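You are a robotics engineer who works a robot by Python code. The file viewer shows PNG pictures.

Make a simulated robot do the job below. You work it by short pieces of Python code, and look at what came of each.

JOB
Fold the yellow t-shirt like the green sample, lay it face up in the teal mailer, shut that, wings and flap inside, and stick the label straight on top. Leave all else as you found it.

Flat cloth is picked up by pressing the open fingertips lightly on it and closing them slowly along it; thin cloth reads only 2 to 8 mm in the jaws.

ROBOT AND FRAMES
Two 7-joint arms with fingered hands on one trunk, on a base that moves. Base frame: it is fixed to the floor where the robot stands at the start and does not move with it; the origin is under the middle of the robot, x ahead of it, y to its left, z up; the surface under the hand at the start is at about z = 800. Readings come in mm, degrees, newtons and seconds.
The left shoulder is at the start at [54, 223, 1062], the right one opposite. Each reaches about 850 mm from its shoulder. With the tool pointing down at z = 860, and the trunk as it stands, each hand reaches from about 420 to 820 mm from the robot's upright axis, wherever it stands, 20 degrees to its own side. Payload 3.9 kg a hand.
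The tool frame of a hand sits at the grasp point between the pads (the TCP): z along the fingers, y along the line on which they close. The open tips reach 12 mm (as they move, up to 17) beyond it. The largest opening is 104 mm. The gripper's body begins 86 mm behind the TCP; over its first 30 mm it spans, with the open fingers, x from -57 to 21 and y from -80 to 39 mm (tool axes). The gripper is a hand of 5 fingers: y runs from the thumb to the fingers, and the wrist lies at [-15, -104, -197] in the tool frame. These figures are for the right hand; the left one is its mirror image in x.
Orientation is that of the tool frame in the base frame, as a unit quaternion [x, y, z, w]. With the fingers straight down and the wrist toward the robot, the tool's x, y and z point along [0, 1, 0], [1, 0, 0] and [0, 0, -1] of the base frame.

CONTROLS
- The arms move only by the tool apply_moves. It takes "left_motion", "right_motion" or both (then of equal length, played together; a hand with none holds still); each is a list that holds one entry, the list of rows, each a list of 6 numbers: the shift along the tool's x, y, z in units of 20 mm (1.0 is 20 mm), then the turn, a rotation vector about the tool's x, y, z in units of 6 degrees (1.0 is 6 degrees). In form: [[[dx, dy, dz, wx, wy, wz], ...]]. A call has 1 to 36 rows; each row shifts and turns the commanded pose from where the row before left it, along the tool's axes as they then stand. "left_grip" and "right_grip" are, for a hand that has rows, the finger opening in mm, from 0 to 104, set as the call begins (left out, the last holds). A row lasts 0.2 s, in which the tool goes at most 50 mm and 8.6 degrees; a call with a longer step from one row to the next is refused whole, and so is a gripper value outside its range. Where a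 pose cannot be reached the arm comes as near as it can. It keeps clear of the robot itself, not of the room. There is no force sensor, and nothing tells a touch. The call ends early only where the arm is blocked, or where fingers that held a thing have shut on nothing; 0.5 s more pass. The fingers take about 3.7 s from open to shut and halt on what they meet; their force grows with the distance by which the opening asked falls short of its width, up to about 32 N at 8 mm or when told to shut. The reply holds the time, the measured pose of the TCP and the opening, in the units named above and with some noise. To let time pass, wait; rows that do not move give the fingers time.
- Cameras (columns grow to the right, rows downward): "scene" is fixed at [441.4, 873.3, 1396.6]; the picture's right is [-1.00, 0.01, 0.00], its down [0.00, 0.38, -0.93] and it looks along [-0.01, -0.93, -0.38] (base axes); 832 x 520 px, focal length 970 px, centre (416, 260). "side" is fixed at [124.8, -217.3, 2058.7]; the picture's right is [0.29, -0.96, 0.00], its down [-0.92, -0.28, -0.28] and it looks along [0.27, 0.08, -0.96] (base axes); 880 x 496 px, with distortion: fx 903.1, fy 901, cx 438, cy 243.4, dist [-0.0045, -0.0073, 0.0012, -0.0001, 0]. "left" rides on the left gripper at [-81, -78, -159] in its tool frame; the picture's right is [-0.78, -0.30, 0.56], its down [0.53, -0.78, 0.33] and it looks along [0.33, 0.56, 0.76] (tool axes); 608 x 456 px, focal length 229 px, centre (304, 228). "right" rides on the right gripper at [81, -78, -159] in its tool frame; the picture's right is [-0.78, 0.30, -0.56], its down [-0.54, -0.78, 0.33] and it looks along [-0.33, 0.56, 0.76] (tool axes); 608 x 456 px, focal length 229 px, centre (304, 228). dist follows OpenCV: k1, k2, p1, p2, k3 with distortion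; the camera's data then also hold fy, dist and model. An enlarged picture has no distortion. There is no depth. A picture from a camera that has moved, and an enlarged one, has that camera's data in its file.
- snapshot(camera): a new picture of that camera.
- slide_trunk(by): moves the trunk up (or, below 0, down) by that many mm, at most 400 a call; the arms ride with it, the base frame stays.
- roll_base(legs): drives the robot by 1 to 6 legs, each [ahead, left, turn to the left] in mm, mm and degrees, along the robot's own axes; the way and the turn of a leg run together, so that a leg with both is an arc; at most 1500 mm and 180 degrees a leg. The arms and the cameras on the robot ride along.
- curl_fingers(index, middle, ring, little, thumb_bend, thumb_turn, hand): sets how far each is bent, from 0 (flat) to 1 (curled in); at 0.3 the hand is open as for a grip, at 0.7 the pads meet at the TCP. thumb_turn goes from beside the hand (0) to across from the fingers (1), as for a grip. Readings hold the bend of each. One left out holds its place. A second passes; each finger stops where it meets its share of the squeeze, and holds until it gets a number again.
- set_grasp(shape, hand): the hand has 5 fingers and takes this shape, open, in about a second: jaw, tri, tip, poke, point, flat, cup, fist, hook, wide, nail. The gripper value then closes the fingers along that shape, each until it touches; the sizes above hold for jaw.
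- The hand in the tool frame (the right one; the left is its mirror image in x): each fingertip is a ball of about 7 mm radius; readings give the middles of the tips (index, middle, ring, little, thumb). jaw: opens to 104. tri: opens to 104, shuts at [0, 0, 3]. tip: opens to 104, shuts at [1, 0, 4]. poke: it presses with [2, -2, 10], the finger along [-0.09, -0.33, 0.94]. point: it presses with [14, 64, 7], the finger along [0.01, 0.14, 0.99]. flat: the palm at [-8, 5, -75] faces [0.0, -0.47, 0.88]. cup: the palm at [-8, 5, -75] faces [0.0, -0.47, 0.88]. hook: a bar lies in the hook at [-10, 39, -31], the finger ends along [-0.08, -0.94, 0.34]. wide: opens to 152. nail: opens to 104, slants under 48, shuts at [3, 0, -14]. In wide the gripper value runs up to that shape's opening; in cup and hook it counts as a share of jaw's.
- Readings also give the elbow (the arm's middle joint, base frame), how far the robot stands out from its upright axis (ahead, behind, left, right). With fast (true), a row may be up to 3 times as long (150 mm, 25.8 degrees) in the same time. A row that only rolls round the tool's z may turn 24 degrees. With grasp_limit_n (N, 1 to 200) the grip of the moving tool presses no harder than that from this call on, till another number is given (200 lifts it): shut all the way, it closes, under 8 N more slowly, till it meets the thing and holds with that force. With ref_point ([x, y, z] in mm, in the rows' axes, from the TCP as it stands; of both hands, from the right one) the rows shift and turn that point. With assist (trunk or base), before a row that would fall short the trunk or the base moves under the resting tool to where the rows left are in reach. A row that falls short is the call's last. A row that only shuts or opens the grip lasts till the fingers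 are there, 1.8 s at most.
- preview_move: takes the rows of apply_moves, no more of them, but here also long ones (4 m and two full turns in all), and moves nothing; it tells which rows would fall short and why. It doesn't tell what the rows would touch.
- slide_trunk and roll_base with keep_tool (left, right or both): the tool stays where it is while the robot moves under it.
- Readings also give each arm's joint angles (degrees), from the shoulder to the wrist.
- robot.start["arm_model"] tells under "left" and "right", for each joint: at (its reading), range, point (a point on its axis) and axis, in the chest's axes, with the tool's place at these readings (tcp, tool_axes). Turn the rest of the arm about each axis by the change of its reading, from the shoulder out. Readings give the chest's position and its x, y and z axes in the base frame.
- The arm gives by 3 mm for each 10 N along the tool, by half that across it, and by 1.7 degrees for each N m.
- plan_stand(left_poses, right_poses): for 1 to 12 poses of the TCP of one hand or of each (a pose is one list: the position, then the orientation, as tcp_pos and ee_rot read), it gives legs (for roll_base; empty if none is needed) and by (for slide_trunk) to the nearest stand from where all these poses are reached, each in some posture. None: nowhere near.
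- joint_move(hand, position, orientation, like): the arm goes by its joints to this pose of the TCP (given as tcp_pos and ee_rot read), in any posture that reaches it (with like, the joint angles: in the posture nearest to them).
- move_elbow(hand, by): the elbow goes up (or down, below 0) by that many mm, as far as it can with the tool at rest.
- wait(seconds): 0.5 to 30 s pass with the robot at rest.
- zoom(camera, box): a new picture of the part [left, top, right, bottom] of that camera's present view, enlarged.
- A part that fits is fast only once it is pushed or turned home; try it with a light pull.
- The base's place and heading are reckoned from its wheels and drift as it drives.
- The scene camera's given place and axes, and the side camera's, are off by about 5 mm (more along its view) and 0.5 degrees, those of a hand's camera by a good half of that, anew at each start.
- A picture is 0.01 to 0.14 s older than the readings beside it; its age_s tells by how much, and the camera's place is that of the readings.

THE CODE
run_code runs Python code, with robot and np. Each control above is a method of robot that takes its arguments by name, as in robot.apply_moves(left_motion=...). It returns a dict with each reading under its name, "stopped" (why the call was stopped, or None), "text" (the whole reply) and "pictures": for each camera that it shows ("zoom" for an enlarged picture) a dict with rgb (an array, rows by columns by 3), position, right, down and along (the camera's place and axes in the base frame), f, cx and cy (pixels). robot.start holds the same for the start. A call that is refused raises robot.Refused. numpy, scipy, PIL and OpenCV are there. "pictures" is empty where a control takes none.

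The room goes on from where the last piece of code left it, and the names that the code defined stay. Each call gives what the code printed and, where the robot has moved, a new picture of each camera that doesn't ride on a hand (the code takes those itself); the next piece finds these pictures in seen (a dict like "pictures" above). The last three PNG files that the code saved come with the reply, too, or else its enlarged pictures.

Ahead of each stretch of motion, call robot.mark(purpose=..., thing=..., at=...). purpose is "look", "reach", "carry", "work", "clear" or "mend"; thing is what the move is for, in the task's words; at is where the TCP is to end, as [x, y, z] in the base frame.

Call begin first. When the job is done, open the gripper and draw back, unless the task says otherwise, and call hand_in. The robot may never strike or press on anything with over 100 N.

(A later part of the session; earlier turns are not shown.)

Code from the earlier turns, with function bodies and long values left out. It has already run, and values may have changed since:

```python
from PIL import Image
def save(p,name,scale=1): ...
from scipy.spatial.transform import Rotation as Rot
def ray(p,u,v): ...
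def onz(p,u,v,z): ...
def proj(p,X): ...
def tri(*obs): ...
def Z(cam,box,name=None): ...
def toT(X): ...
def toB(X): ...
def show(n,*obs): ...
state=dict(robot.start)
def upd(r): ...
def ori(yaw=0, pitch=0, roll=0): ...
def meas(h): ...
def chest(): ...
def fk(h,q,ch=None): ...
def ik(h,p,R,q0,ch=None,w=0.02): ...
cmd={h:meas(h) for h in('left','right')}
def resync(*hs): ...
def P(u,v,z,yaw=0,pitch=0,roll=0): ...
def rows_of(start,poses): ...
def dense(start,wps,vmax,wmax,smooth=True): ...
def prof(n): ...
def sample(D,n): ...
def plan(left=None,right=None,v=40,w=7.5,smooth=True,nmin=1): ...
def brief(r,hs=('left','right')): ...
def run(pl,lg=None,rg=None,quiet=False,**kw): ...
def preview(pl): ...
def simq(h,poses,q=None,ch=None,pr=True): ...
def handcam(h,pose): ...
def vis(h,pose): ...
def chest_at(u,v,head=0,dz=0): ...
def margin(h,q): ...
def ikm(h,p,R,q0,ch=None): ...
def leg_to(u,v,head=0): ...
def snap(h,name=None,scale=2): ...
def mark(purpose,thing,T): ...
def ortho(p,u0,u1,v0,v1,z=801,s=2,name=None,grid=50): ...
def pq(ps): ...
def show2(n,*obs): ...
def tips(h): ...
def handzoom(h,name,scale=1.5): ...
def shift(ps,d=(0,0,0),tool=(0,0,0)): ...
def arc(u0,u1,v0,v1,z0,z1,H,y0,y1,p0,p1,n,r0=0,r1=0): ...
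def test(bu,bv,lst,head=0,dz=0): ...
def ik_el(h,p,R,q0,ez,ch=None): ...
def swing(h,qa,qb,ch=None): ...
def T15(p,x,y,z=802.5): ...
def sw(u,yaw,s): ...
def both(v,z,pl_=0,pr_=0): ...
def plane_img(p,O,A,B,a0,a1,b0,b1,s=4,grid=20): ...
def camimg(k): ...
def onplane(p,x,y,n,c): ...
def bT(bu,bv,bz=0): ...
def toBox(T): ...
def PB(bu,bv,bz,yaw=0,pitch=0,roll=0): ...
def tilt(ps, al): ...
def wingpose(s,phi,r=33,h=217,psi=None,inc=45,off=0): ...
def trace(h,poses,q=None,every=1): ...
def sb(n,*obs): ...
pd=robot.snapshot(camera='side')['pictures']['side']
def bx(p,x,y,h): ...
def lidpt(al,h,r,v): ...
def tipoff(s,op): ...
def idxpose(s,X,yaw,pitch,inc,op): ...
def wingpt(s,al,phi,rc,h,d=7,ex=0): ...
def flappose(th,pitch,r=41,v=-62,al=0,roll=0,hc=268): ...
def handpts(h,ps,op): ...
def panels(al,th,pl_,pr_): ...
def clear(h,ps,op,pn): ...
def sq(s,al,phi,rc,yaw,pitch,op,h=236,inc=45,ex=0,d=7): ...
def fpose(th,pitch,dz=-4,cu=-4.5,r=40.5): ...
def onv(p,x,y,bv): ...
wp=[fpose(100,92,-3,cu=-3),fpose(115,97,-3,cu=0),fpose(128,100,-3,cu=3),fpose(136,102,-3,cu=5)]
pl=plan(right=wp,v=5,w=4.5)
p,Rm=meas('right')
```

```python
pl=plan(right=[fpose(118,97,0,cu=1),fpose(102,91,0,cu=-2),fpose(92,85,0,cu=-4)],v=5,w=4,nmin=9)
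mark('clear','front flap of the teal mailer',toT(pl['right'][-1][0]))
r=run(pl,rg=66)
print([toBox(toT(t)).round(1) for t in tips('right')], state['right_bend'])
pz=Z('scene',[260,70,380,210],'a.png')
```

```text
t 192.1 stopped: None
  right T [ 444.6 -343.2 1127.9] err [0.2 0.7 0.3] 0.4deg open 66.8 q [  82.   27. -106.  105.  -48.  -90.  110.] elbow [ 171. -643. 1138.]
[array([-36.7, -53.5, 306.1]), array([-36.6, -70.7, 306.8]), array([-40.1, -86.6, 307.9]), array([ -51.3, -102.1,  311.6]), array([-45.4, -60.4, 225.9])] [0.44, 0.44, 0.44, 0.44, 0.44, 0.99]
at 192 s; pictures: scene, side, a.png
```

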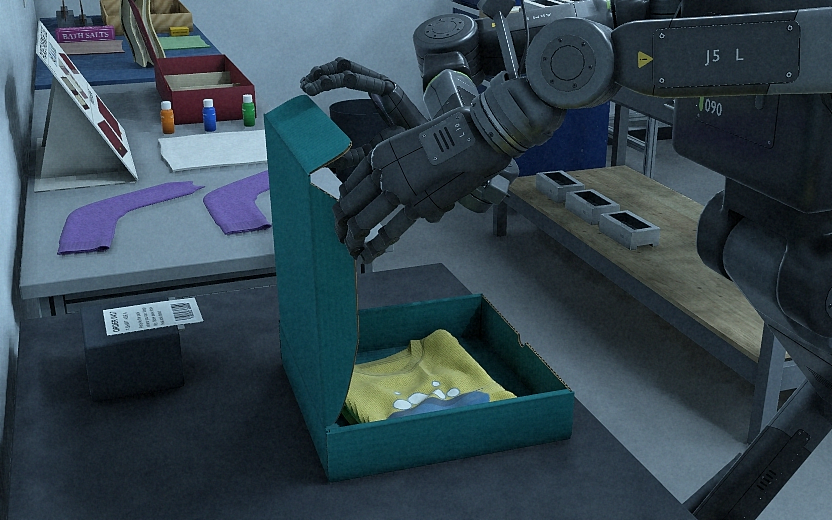

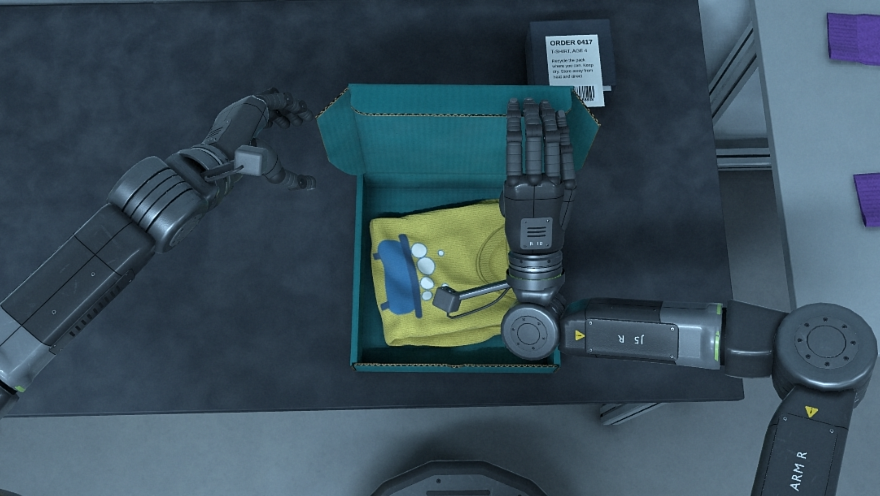

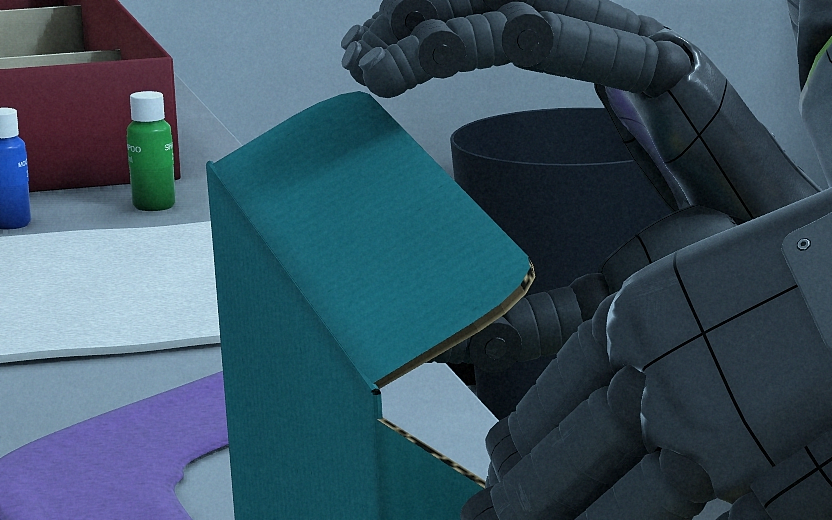

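```python
A=onv(pz,381,385,119); B=onv(pz,480,320,119); print(A.round(1),B.round(1),np.degrees(np.arctan2(A[0]-B[0],B[2]-A[2])))
p3=robot.snapshot(camera='side')['pictures']['side']
a=ortho(pd,440,560,-490,-80,1123,s=3.5,grid=20); b=ortho(p3,440,560,-490,-80,1123,s=3.5,grid=20)
Image.fromarray(np.vstack([a,b])).save('b.png')
al0=-1.5
Rw=[PB(-68,-100,278,0,68,4),PB(-70,-160,280,0,36,18),PB(-56,-180,256,-3,10,30),sq(-1,al0,44,40,5,0,66,d=20,inc=35,h=232)]
Lw=[sq(1,al0,41,40,5,0,66,d=20,inc=35,h=232)]
pl=plan(left=Lw,right=Rw,v=30,w=7.5); n=len(pl['left']); print(n)
pn=panels(al0,63,41,44)
for i in range(n): print(i,'L',clear('left',pl['left'][i],66,pn),'| R',toBox(toT(pl['right'][i][0])).round(),clear('right',pl['right'][i],66,pn))
```

```text
[  8.6 119.  267.3] [-17.4 119.  282.1] 60.25192844387434
14
0 L wl:i 4 | R [-49. -67. 269.] flap:m 6
1 L wl:i 4 | R [-58. -81. 274.] flap:m 11
2 L wl:i 5 | R [-67. -97. 278.] flap:m 14
3 L wl:i 5 | R [ -71. -113.  279.] flap:i 14
4 L wl:i 6 | R [ -72. -128.  279.] flap:i 17
5 L wl:i 7 | R [ -73. -141.  280.] flap:i 23
6 L wl:i 7 | R [ -72. -153.  280.] flap:i 28
7 L wl:i 8 | R [ -70. -161.  280.] 
8 L wl:i 9 | R [ -67. -168.  277.] 
9 L wl:i 9 | R [ -63. -174.  270.] wr:m 30
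10 L wl:i 10 | R [ -59. -179.  262.] wr:i 20
11 L wl:i 11 | R [ -54. -180.  251.] wr:i 12
12 L wl:i 11 | R [ -48. -176.  238.] wr:i 11
13 L wl:i 12 | R [ -45. -174.  232.] wr:i 12
at 192 s; pictures: b.png
```

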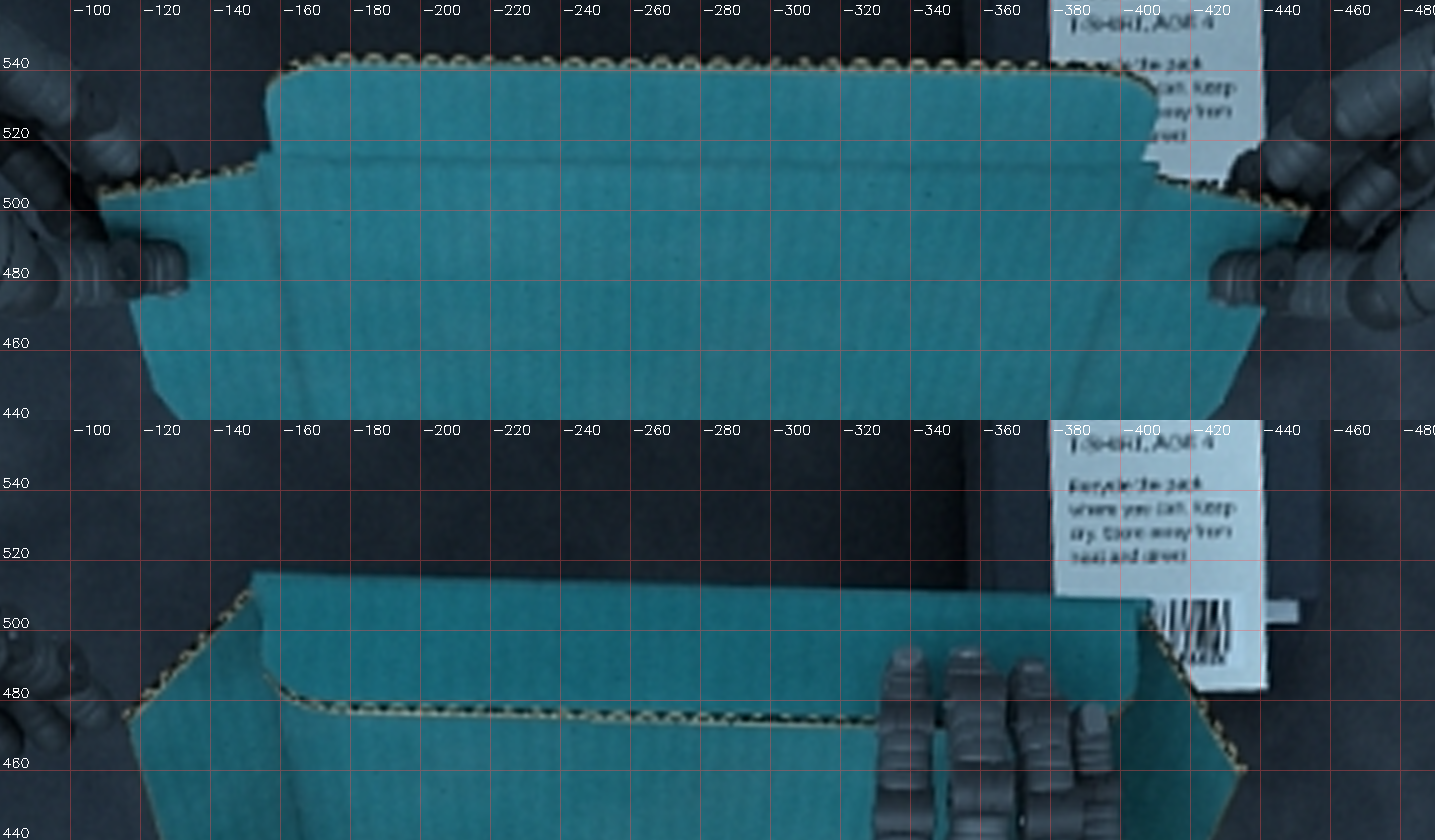

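```python
al0=-0.3
Rw=[PB(-68,-100,278,0,68,4),PB(-70,-160,280,0,36,18),PB(-57,-178,256,-3,10,30),sq(-1,al0,47,39,5,0,66,d=16,inc=35,h=232)]
Lw=[sq(1,al0,37,39,5,0,66,d=16,inc=35,h=232)]
pl=plan(left=Lw,right=Rw,v=30,w=7.5); n=len(pl['left'])
pn=panels(al0,63,37,47)
for i in range(0,n,1): print(i,'L',clear('left',pl['left'][i],66,pn),'| R',clear('right',pl['right'][i],66,pn))
mark('reach','wings of the teal mailer',toT(pl['right'][-1][0]))
r=run(pl)
for h in ('left','right'): print(h,[toBox(toT(t)).round(1) for t in tips(h)])
pz=Z('side',[280,60,640,220],'a.png')
l=snap('left'); r_=snap('right')
Image.fromarray(np.hstack([l['rgb'],r_['rgb']])).resize((1824,684)).save('c.png')
```

```text
0 L wl:i 3 | R flap:i 7
1 L wl:i 4 | R flap:m 10
2 L wl:i 4 | R flap:m 13
3 L wl:i 4 | R flap:i 12
4 L wl:i 5 | R flap:i 16
5 L wl:i 5 | R flap:i 21
6 L wl:i 5 | R flap:i 27
7 L wl:i 6 | R 
8 L wl:i 6 | R 
9 L wl:i 6 | R 
10 L wl:i 7 | R wr:i 22
11 L wl:i 7 | R wr:i 13
12 L wl:i 7 | R wr:i 9
13 L wl:i 8 | R wr:i 8
t 195.4 stopped: None
  left T [ 450.  -110.2 1092.3] err [-0.4  1.5 -0.2] 0.3deg open 64.1 q [ 117.   52. -116.   94.   98.  -34.   58.] elbow [  90.  184. 1275.]
  right T [ 430.4 -451.6 1093.6] err [-0.   0.4  1.1] 0.4deg open 66.8 q [105.  54. -97.  99.  83. -44.  70.] elbow [  79. -761. 1235.]
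left [array([ -7.4, 169.9, 231.8]), array([ -9.5, 183.7, 221.9]), array([ -8.7, 200.7, 215.7]), array([ -8.7, 218.7, 218. ]), array([-89.1, 168.3, 229.3])]
right [array([ -14.1, -164.9,  232.5]), array([ -14.8, -179.3,  223.4]), array([ -15.4, -194.8,  218. ]), array([ -14.5, -214.2,  219.6]), array([ -95. , -164.1,  230.3])]
at 195 s; pictures: scene, side, a.png, c.png
```

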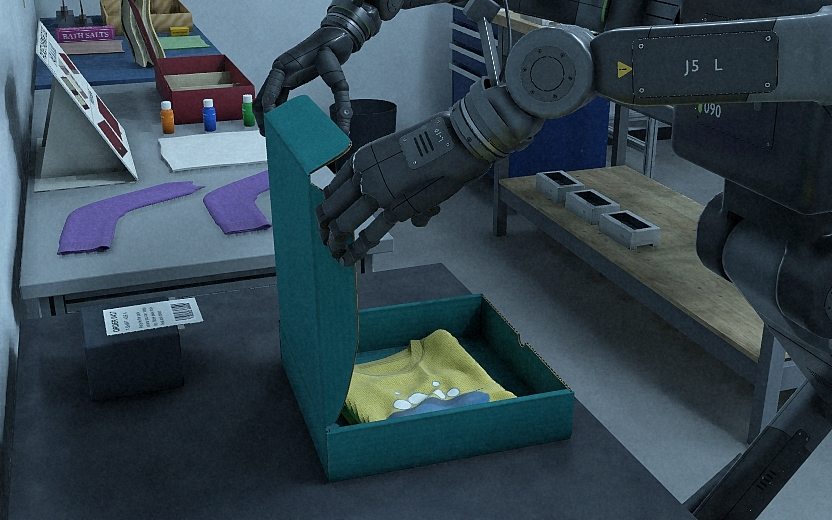

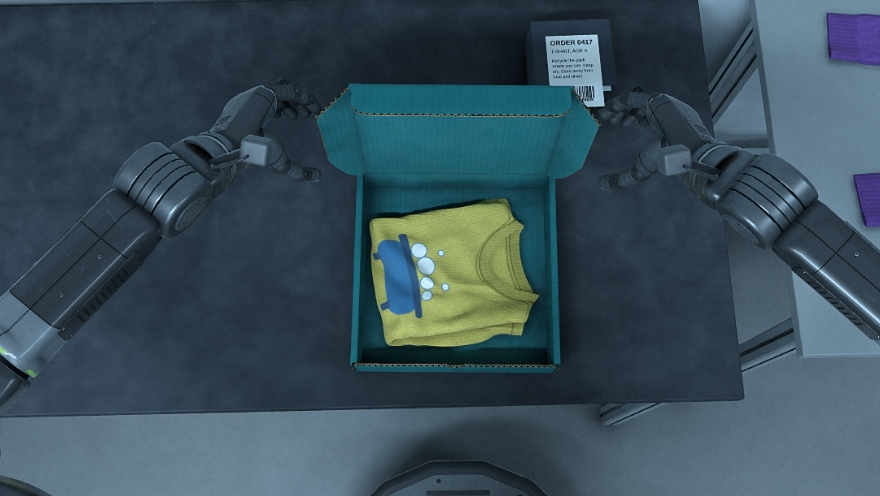

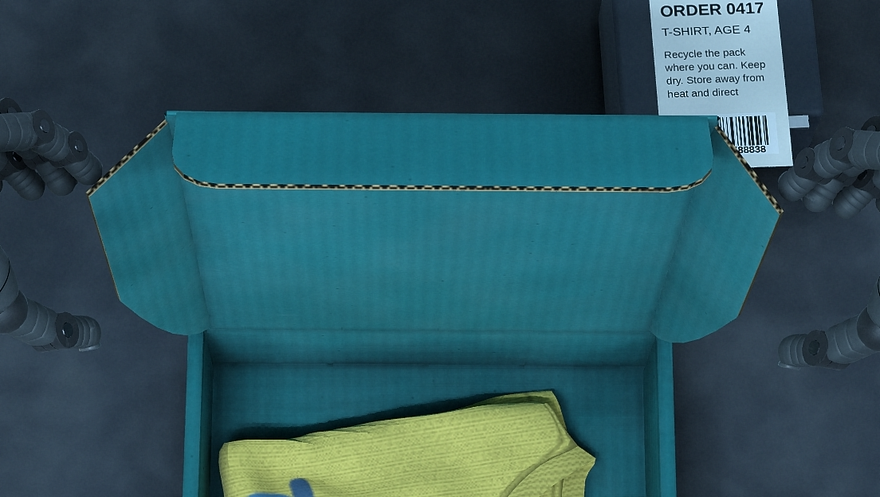

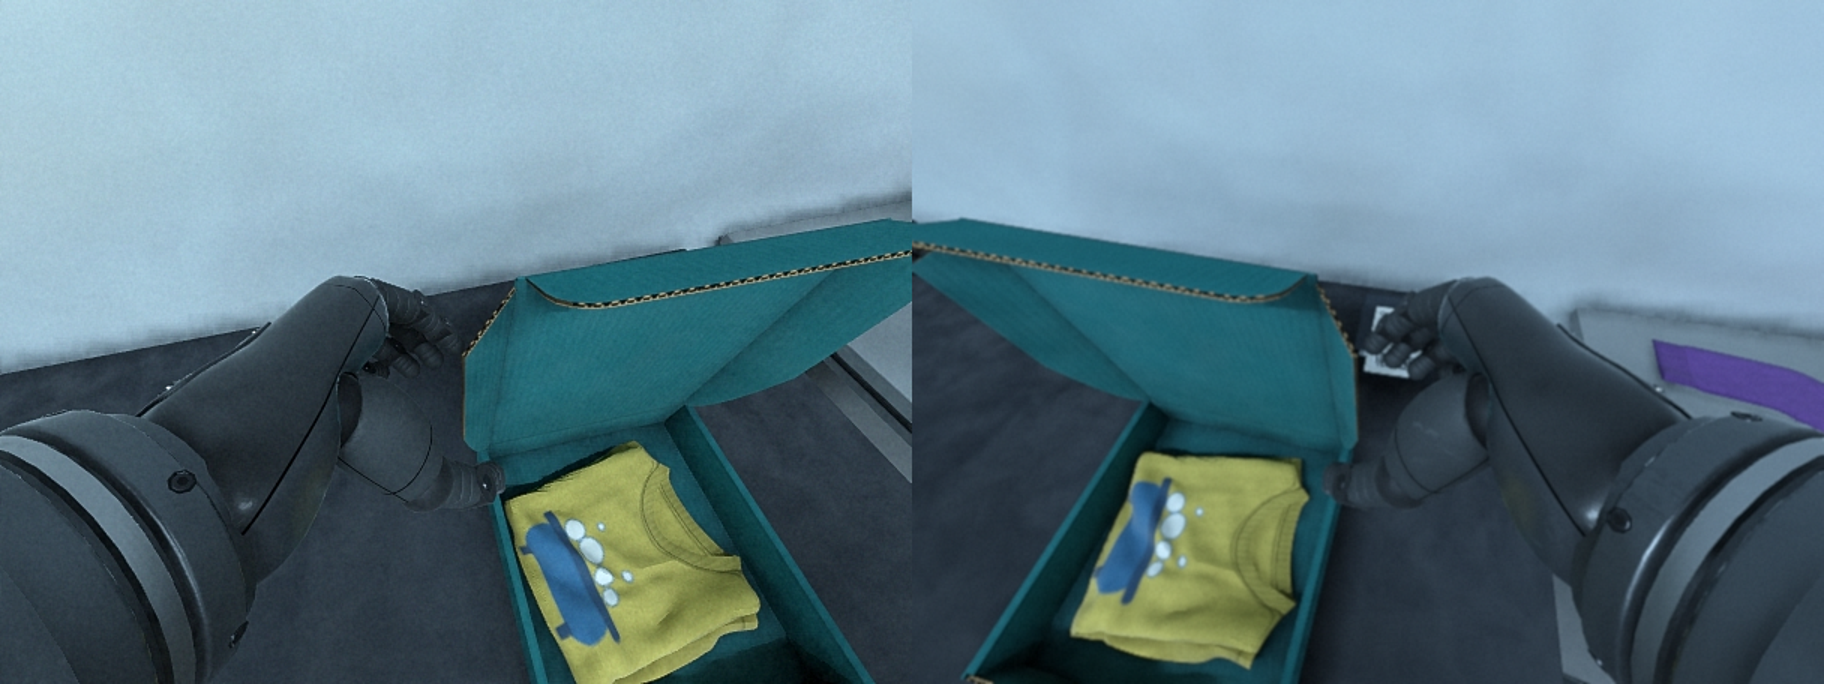

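```python
for h,px in (('left',(90,172)),('right',(791,187))):
    t=tips(h)[0]; print(h,'tip read',toBox(toT(t)).round(1),'seen',bx(pz,*px,t[2]-861).round(1))
for nm,a,b in (('L',(166,121),(89,193)),('R',(716,127),(781,212))):
    A=bx(pz,*a,262); B=bx(pz,*b,244); d=B-A
    print(nm,A.round(1),B.round(1),np.hypot(d[0],d[1]).round(1),np.degrees(np.arctan2(-d[0],abs(d[1]))).round(1))
def hb(p,x,y,h): return bx(p,x/1.5,y/1.5,h).round(1)
print('left cam',hb(l,464,355,244),hb(l,515,290,262)); print('right cam',hb(r_,1355-912,355,244),hb(r_,1319-912,288,262))
X,e=tri((l,520/1.5,278/1.5),(r_,(960-912)/1.5,218/1.5)); print('left lid corner',toBox(toT(X)).round(1),e)
X,e=tri((l,888/1.5,218/1.5),(r_,(1313-912)/1.5,274/1.5)); print('right lid corner',toBox(toT(X)).round(1),e)
```

```text
left tip read [ -7.4 169.9 231.8] seen [  2.5 172.8 231.8]
right tip read [ -14.1 -164.9  232.5] seen [   1.  -161.3  232.5]
L [ 15.1 134.2 262. ] [-13.9 170.8 244. ] 46.7 38.5
R [  17.2 -121.8  262. ] [ -17.1 -154.1  244. ] 47.1 46.7
left cam [-23.3 166.  244. ] [  3.2 129.5 262. ]
right cam [ -29.7 -158.9  244. ] [   0.3 -130.   262. ]
left lid corner [  6.2 125.9 266.3] [1.3, 1.3]
right lid corner [   5.3 -125.6  268.4] [0.6, 0.6]
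at 195 s; pictures: none, as the robot has not moved
```

```python
def both(al,pl_,pr_,rc,yaw,pitch,inc,h,ex,op=66,d=7):
    return sq(1,al,pl_,rc,yaw,pitch,op,h=h,inc=inc,ex=ex,d=d),sq(-1,al,pr_,rc,yaw,pitch,op,h=h,inc=inc,ex=ex,d=d)
W=[both(0,38,47,39,5,0,35,232,0),both(5,41,49,39,5,0,35,231.5,1),both(11,55,61,37.5,5,-1,34,230.5,2.5),both(16,70,74,35.5,5,-2,33,230,4)]
pl=plan(left=[w[0] for w in W],right=[w[1] for w in W],v=9,w=4); print(len(pl['left']))
mark('work','wings and lid of the teal mailer',toT(pl['right'][-1][0]))
r=run(pl)
for h in ('left','right'): print(h,[toBox(toT(t)).round(1) for t in tips(h)[:2]],state[h+'_fingertips'][0])
pz=Z('side',[280,100,640,300],'a.png')
l=snap('left'); r_=snap('right')
Image.fromarray(np.hstack([l['rgb'],r_['rgb']])).resize((1824,684)).save('c.png')
```

```text
12
t 198.3 stopped: None
  left T [ 366.1 -131.1 1075.8] err [0.3 3.3 1.2] 0.9deg open 66.1 q [ 121.   58. -119.  114.   81.  -38.   80.] elbow [  59.  207. 1278.]
  right T [ 353.9 -425.  1076. ] err [ 0.4 -1.7  1.7] 0.3deg open 67.3 q [ 107.   58. -100.  117.   72.  -49.   87.] elbow [  59. -775. 1240.]
left [array([-90.1, 146. , 211.9]), array([-93.1, 160.2, 204.4])] [-5.0, 40.4, 5.3]
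right [array([ -91.6, -141.6,  213.2]), array([ -92.7, -156.3,  204.6])] [5.8, 39.8, 4.3]
at 198 s; pictures: scene, side, a.png, c.png
```

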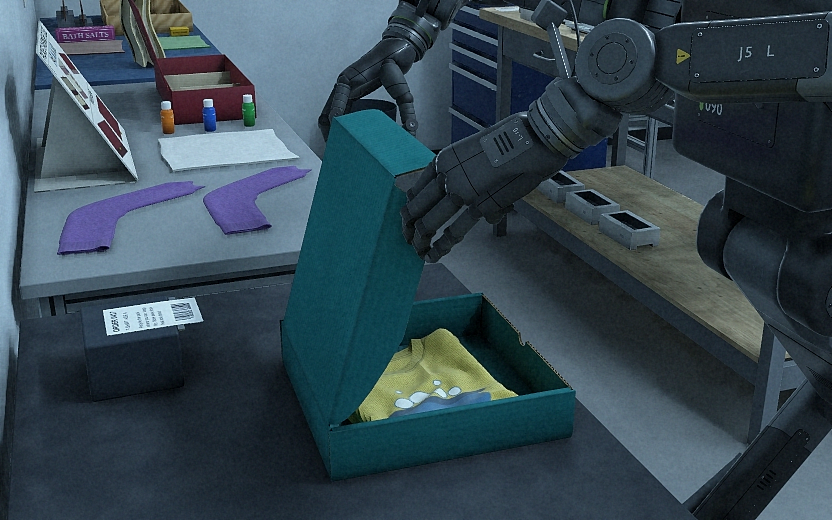

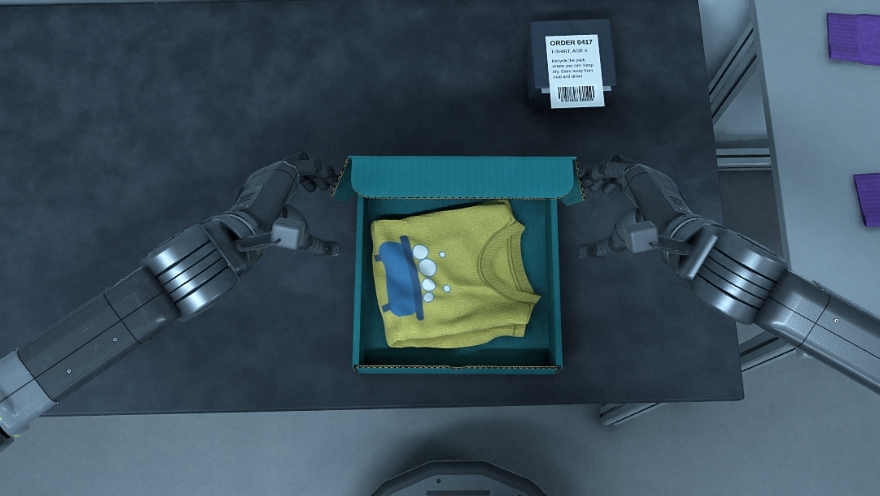

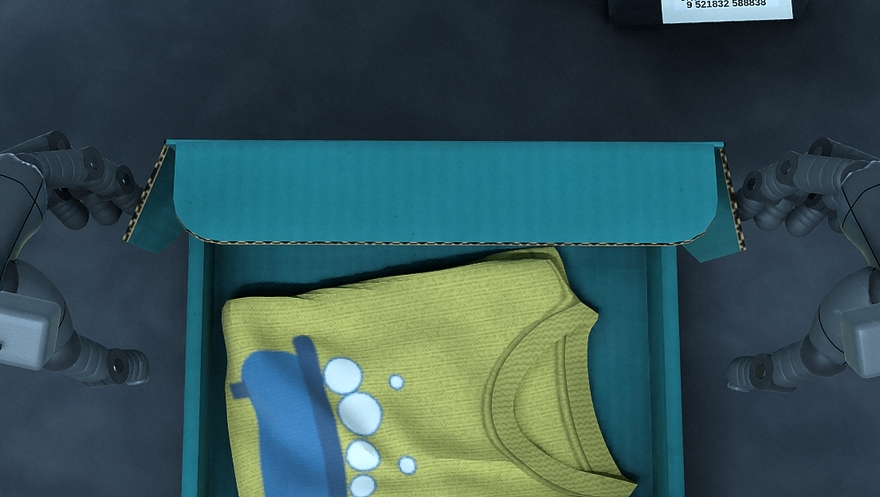

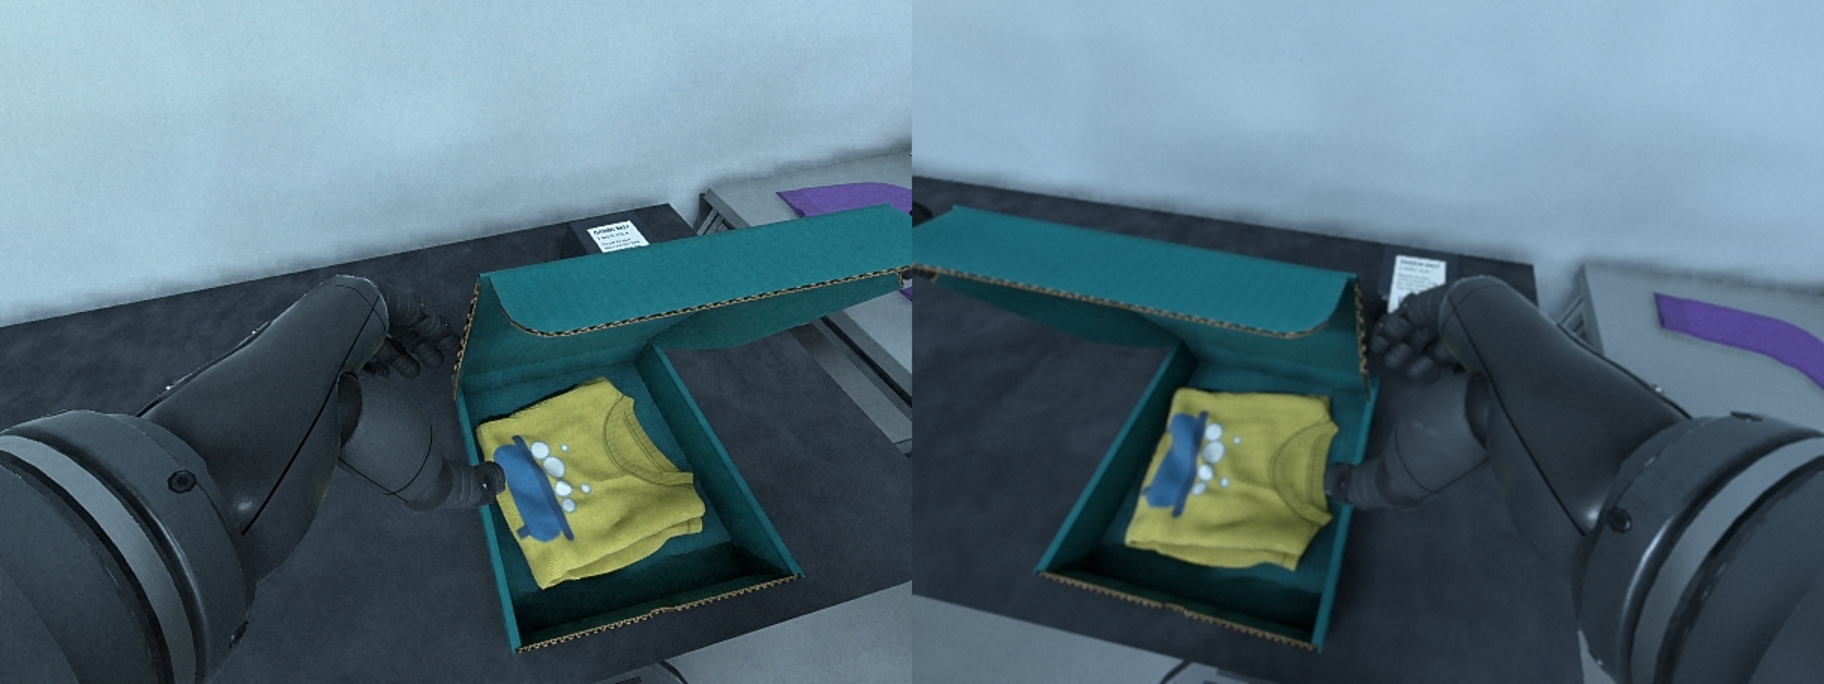

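```python
W=[both(20,83,83,33.5,5,-3,32,230,5),both(24,95,94,32,5,-4,31,230,6)]
pl=plan(left=[w[0] for w in W],right=[w[1] for w in W],v=9,w=4); print(len(pl['left']))
mark('work','wings and lid of the teal mailer',toT(pl['right'][-1][0]))
r=run(pl)
for h in ('left','right'): print(h,[toBox(toT(t)).round(1) for t in tips(h)[:2]],state[h+'_fingertips'][0])
pz=Z('side',[280,120,640,320],'a.png')
l=snap('left'); r_=snap('right')
Image.fromarray(np.hstack([l['rgb'],r_['rgb']])).resize((1824,684)).save('c.png')
```

```text
6
t 200.1 stopped: None
  left T [ 335.2 -145.4 1062. ] err [-0.   4.4  1.4] 0.8deg open 64.3 q [ 123.   58. -120.  120.   77.  -41.   87.] elbow [  59.  205. 1282.]
  right T [ 326.2 -411.7 1062.6] err [ 0.9 -3.3  2. ] 0.7deg open 66.2 q [ 107.   57. -100.  122.   69.  -54.   93.] elbow [  63. -772. 1240.]
left [array([-121.4,  130.4,  197.1]), array([-123.8,  145. ,  189.4])] [-5.4, 39.5, 4.8]
right [array([-120.7, -129.7,  198.4]), array([-121.2, -144.6,  190.4])] [5.5, 38.9, 4.3]
at 200 s; pictures: scene, side, a.png, c.png
```

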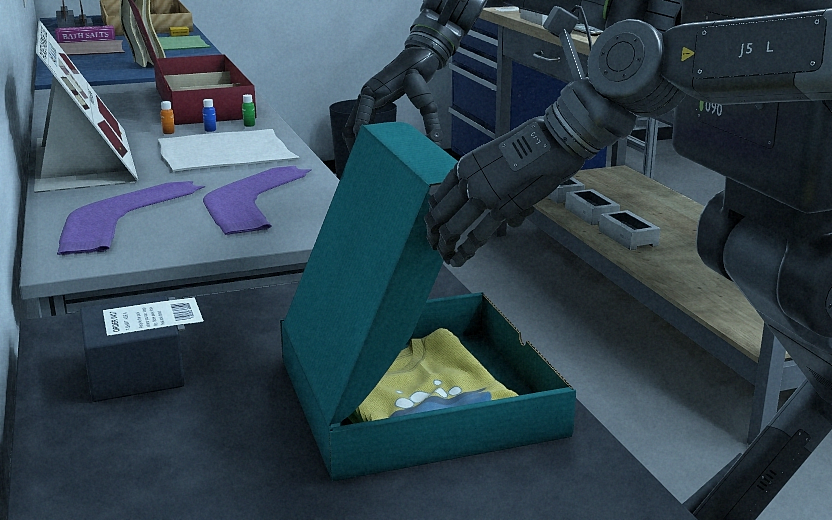

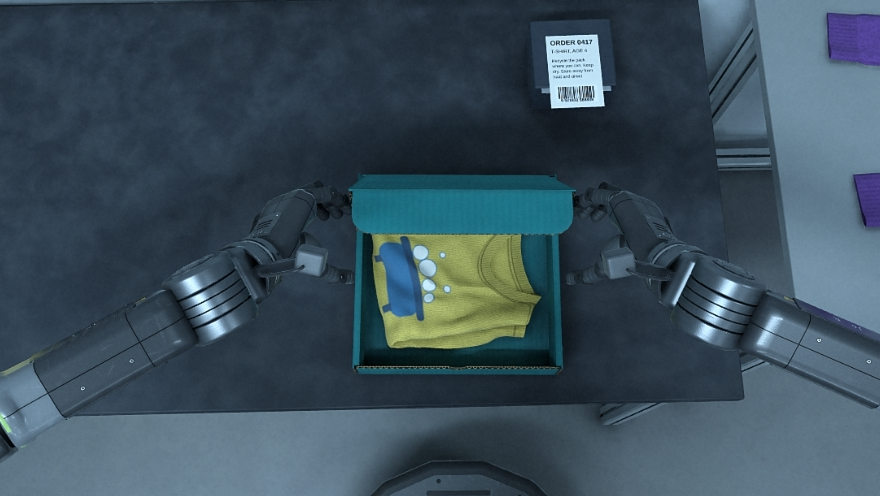

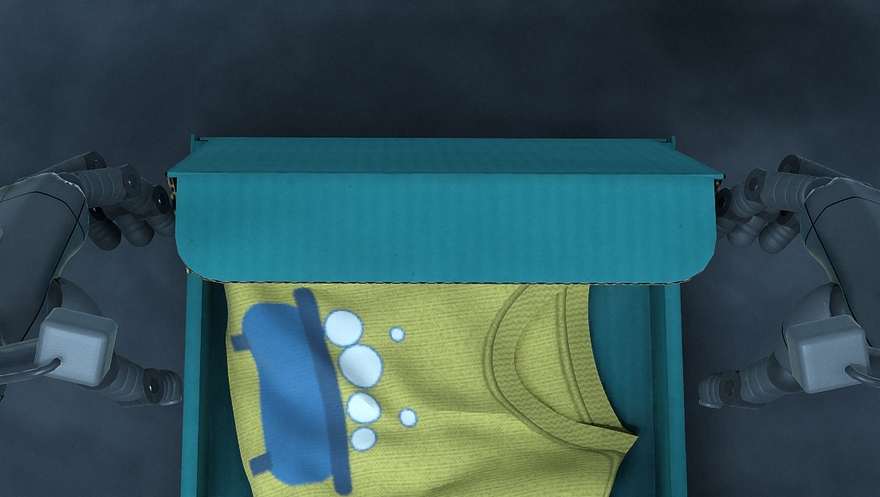

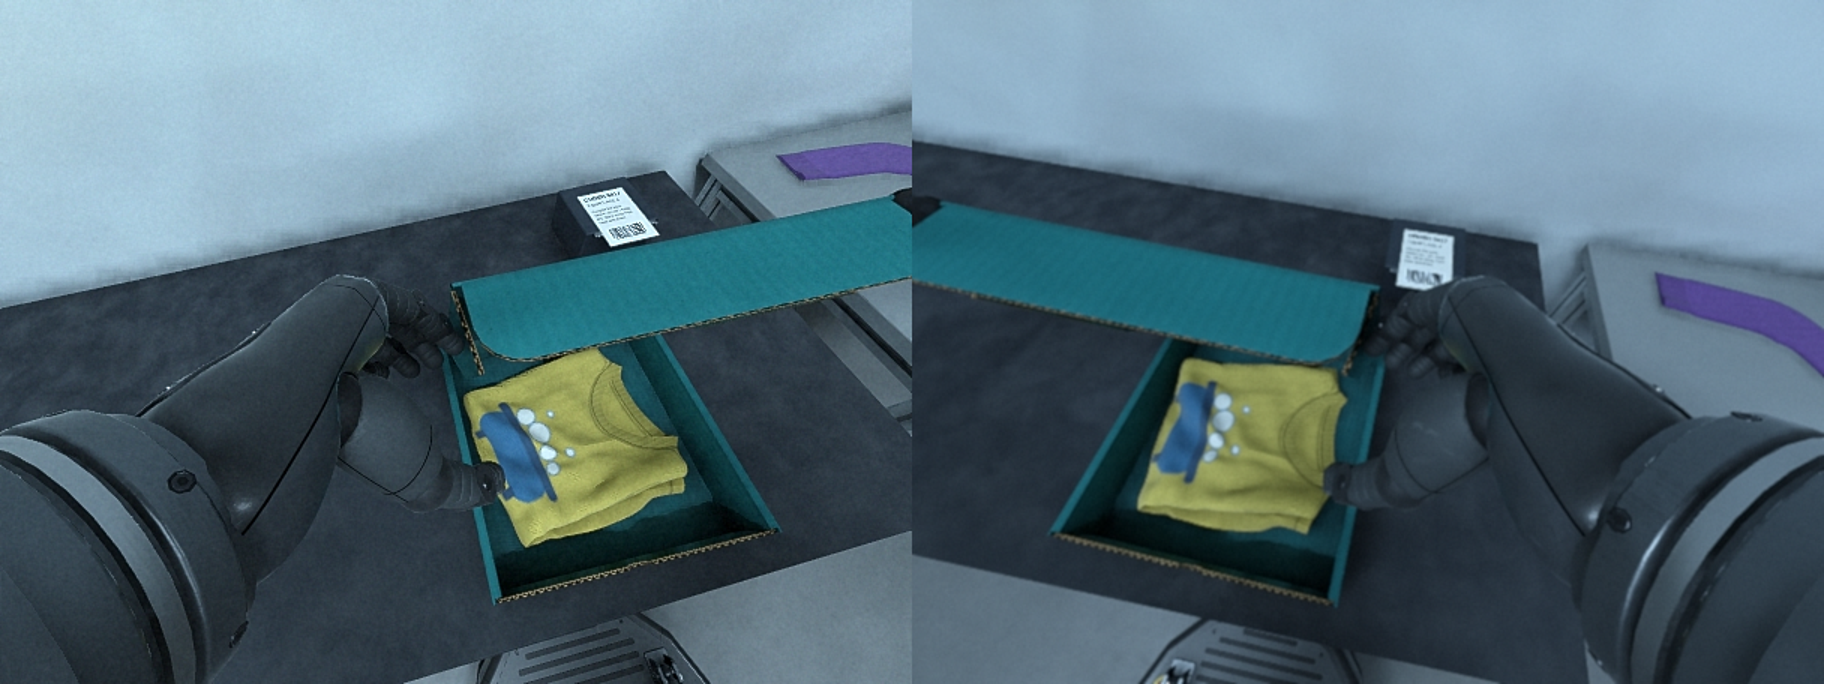

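```python
W=[both(30,95,94,32,5,-5,30,230,4.5),both(38,94,94,31.5,5,-7,28,230,3.7),both(46,93,93,31.5,5,-9,26,230,3.5),both(54,92,92,31,5,-11,24,230,3.4),both(62,91,91,31,5,-12,22,230,3.3)]
pl=plan(left=[w[0] for w in W],right=[w[1] for w in W],v=16,w=4); print(len(pl['left']))
mark('work','wings and lid of the teal mailer',toT(pl['right'][-1][0]))
r=run(pl)
for h in ('left','right'): print(h,[toBox(toT(t)).round(1) for t in tips(h)],state[h+'_fingertips'][0])
pz=Z('scene',[260,220,620,490],'a.png')
l=snap('left'); r_=snap('right')
Image.fromarray(np.hstack([l['rgb'],r_['rgb']])).resize((1824,684)).save('c.png')
```

```text
12
t 203.0 stopped: None
  left T [ 241.3 -139.   952. ] err [-0.6  2.2  1.2] 0.6deg open 64.3 q [ 112.   60. -123.  133.   60.  -50.   99.] elbow [  63.  212. 1243.]
  right T [ 231.2 -410.2  951.8] err [-0.4 -1.   1. ] 0.5deg open 66.4 q [  98.   57. -108.  135.   56.  -60.  104.] elbow [  68. -772. 1208.]
left [array([-216.6,  133.2,   80.5]), array([-219.6,  148.7,   75.5]), array([-219.4,  166.7,   72.8]), array([-218.3,  183.8,   78.5]), array([-296.1,  131.7,   97.5])] [-5.4, 39.5, 4.8]
right [array([-215.7, -132.4,   82.4]), array([-218.1, -147.9,   75.3]), array([-219.4, -164.1,   73.6]), array([-217.5, -182.7,   78.8]), array([-295.2, -130.4,   96.7])] [5.8, 39.7, 2.7]
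at 203 s; pictures: scene, side, a.png, c.png
```

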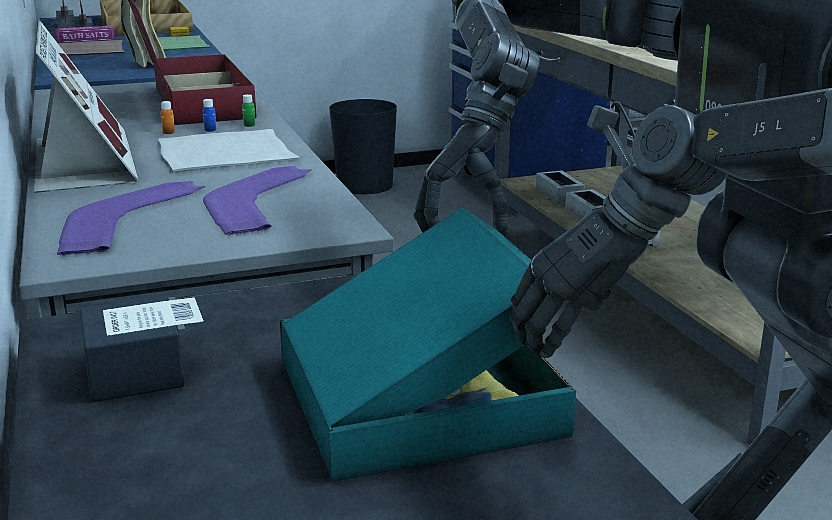

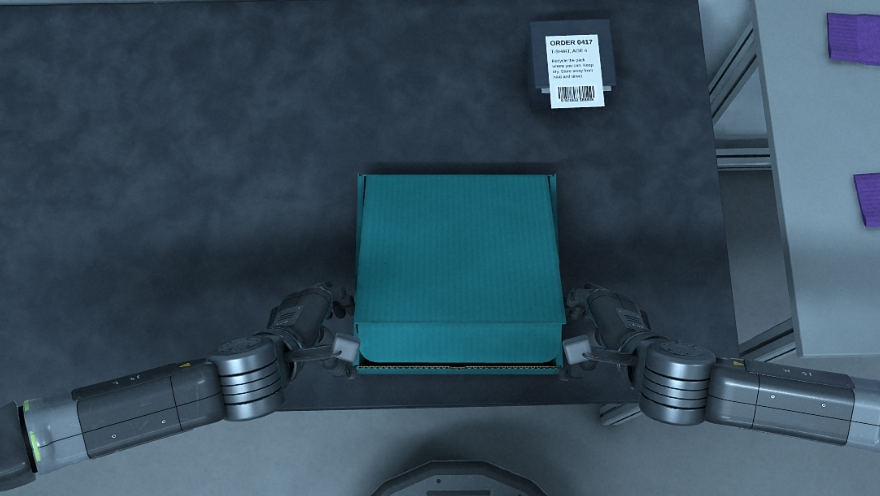

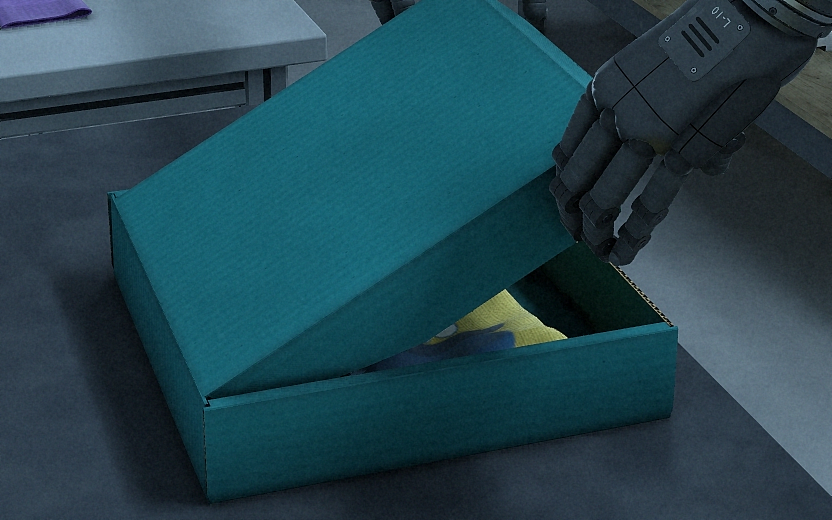

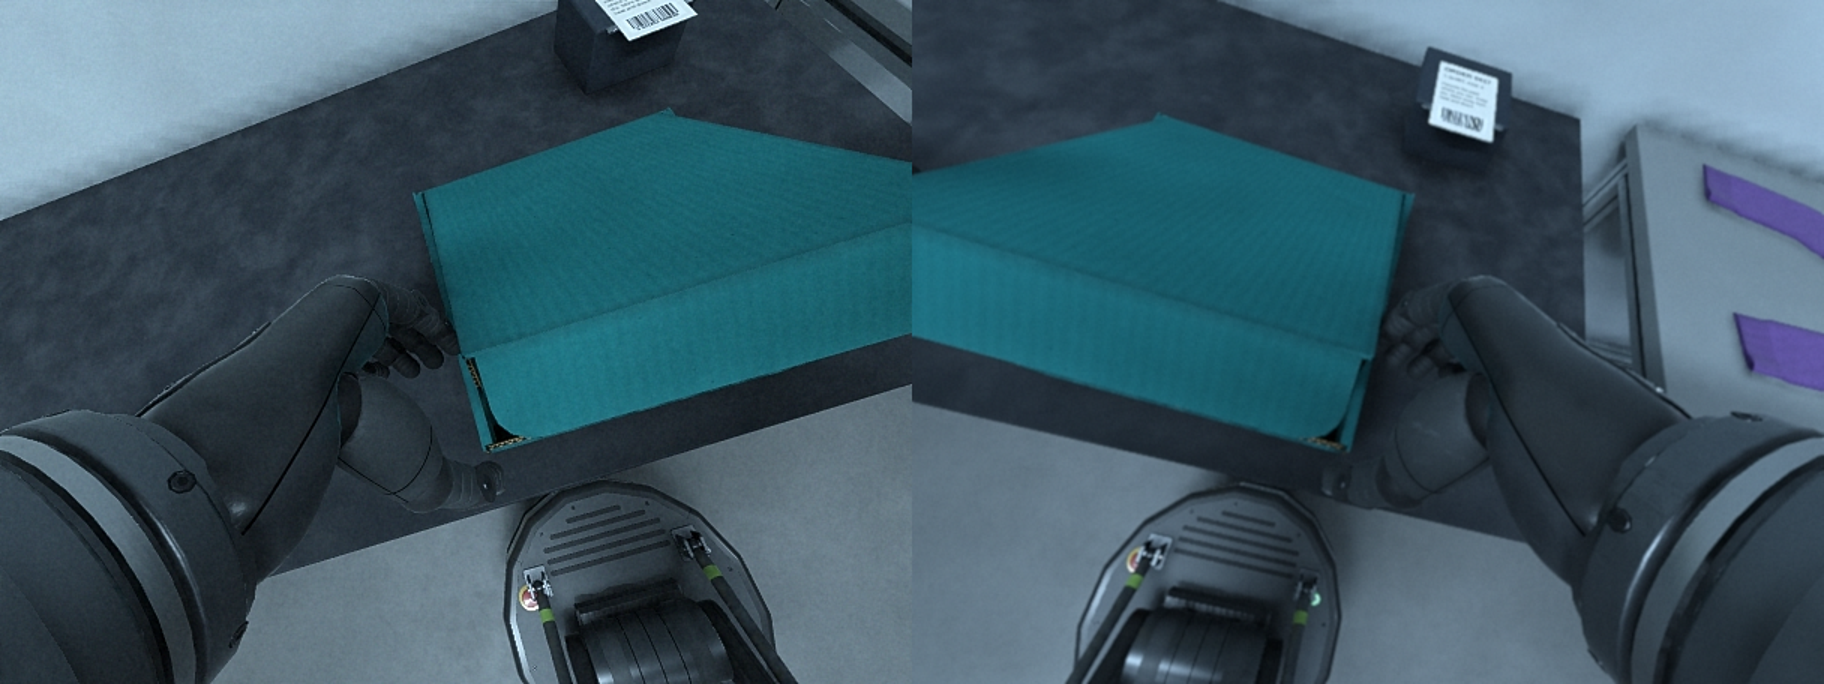

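```python
p4=robot.snapshot(camera='side')['pictures']['side']
a=ortho(pd,190,540,-460,-110,861,s=2.4,grid=50); b=ortho(p4,190,540,-460,-110,861,s=2.4,grid=50)
Image.fromarray(np.hstack([a,b])).save('a.png')
hl=Z('left',[260,200,400,320]); hr=Z('right',[208,200,348,320])
Image.fromarray(np.hstack([hl['rgb'],hr['rgb']])).resize((int(hl['rgb'].shape[1]*3),int(hl['rgb'].shape[0]*1.5))).save('c.png'); print(hl['rgb'].shape)
for nm,p,x,y in (('BL l',l,416,193),('BR l',l,671,111),('BL r',r_,1158-912,115),('BR r',r_,1413-912,193)): print(nm,hb(p,x,y,0))
X,e=tri((l,416/1.5,193/1.5),(r_,(1158-912)/1.5,115/1.5)); print(toBox(toT(X)).round(1),e)
X,e=tri((l,671/1.5,111/1.5),(r_,(1413-912)/1.5,193/1.5)); print(toBox(toT(X)).round(1),e)
```

```text
(456, 608, 3)
BL l [ -3.2 134.8   0. ]
BR l [  -6.3 -139.5    0. ]
BL r [-10.3 133.5   0. ]
BR r [  -0.6 -138.6    0. ]
[ -7.3 134.6   0.6] [2.5, 2.5]
[  -6.4 -138.2    2.9] [2.0, 2.0]
at 203 s; pictures: a.png, c.png
```

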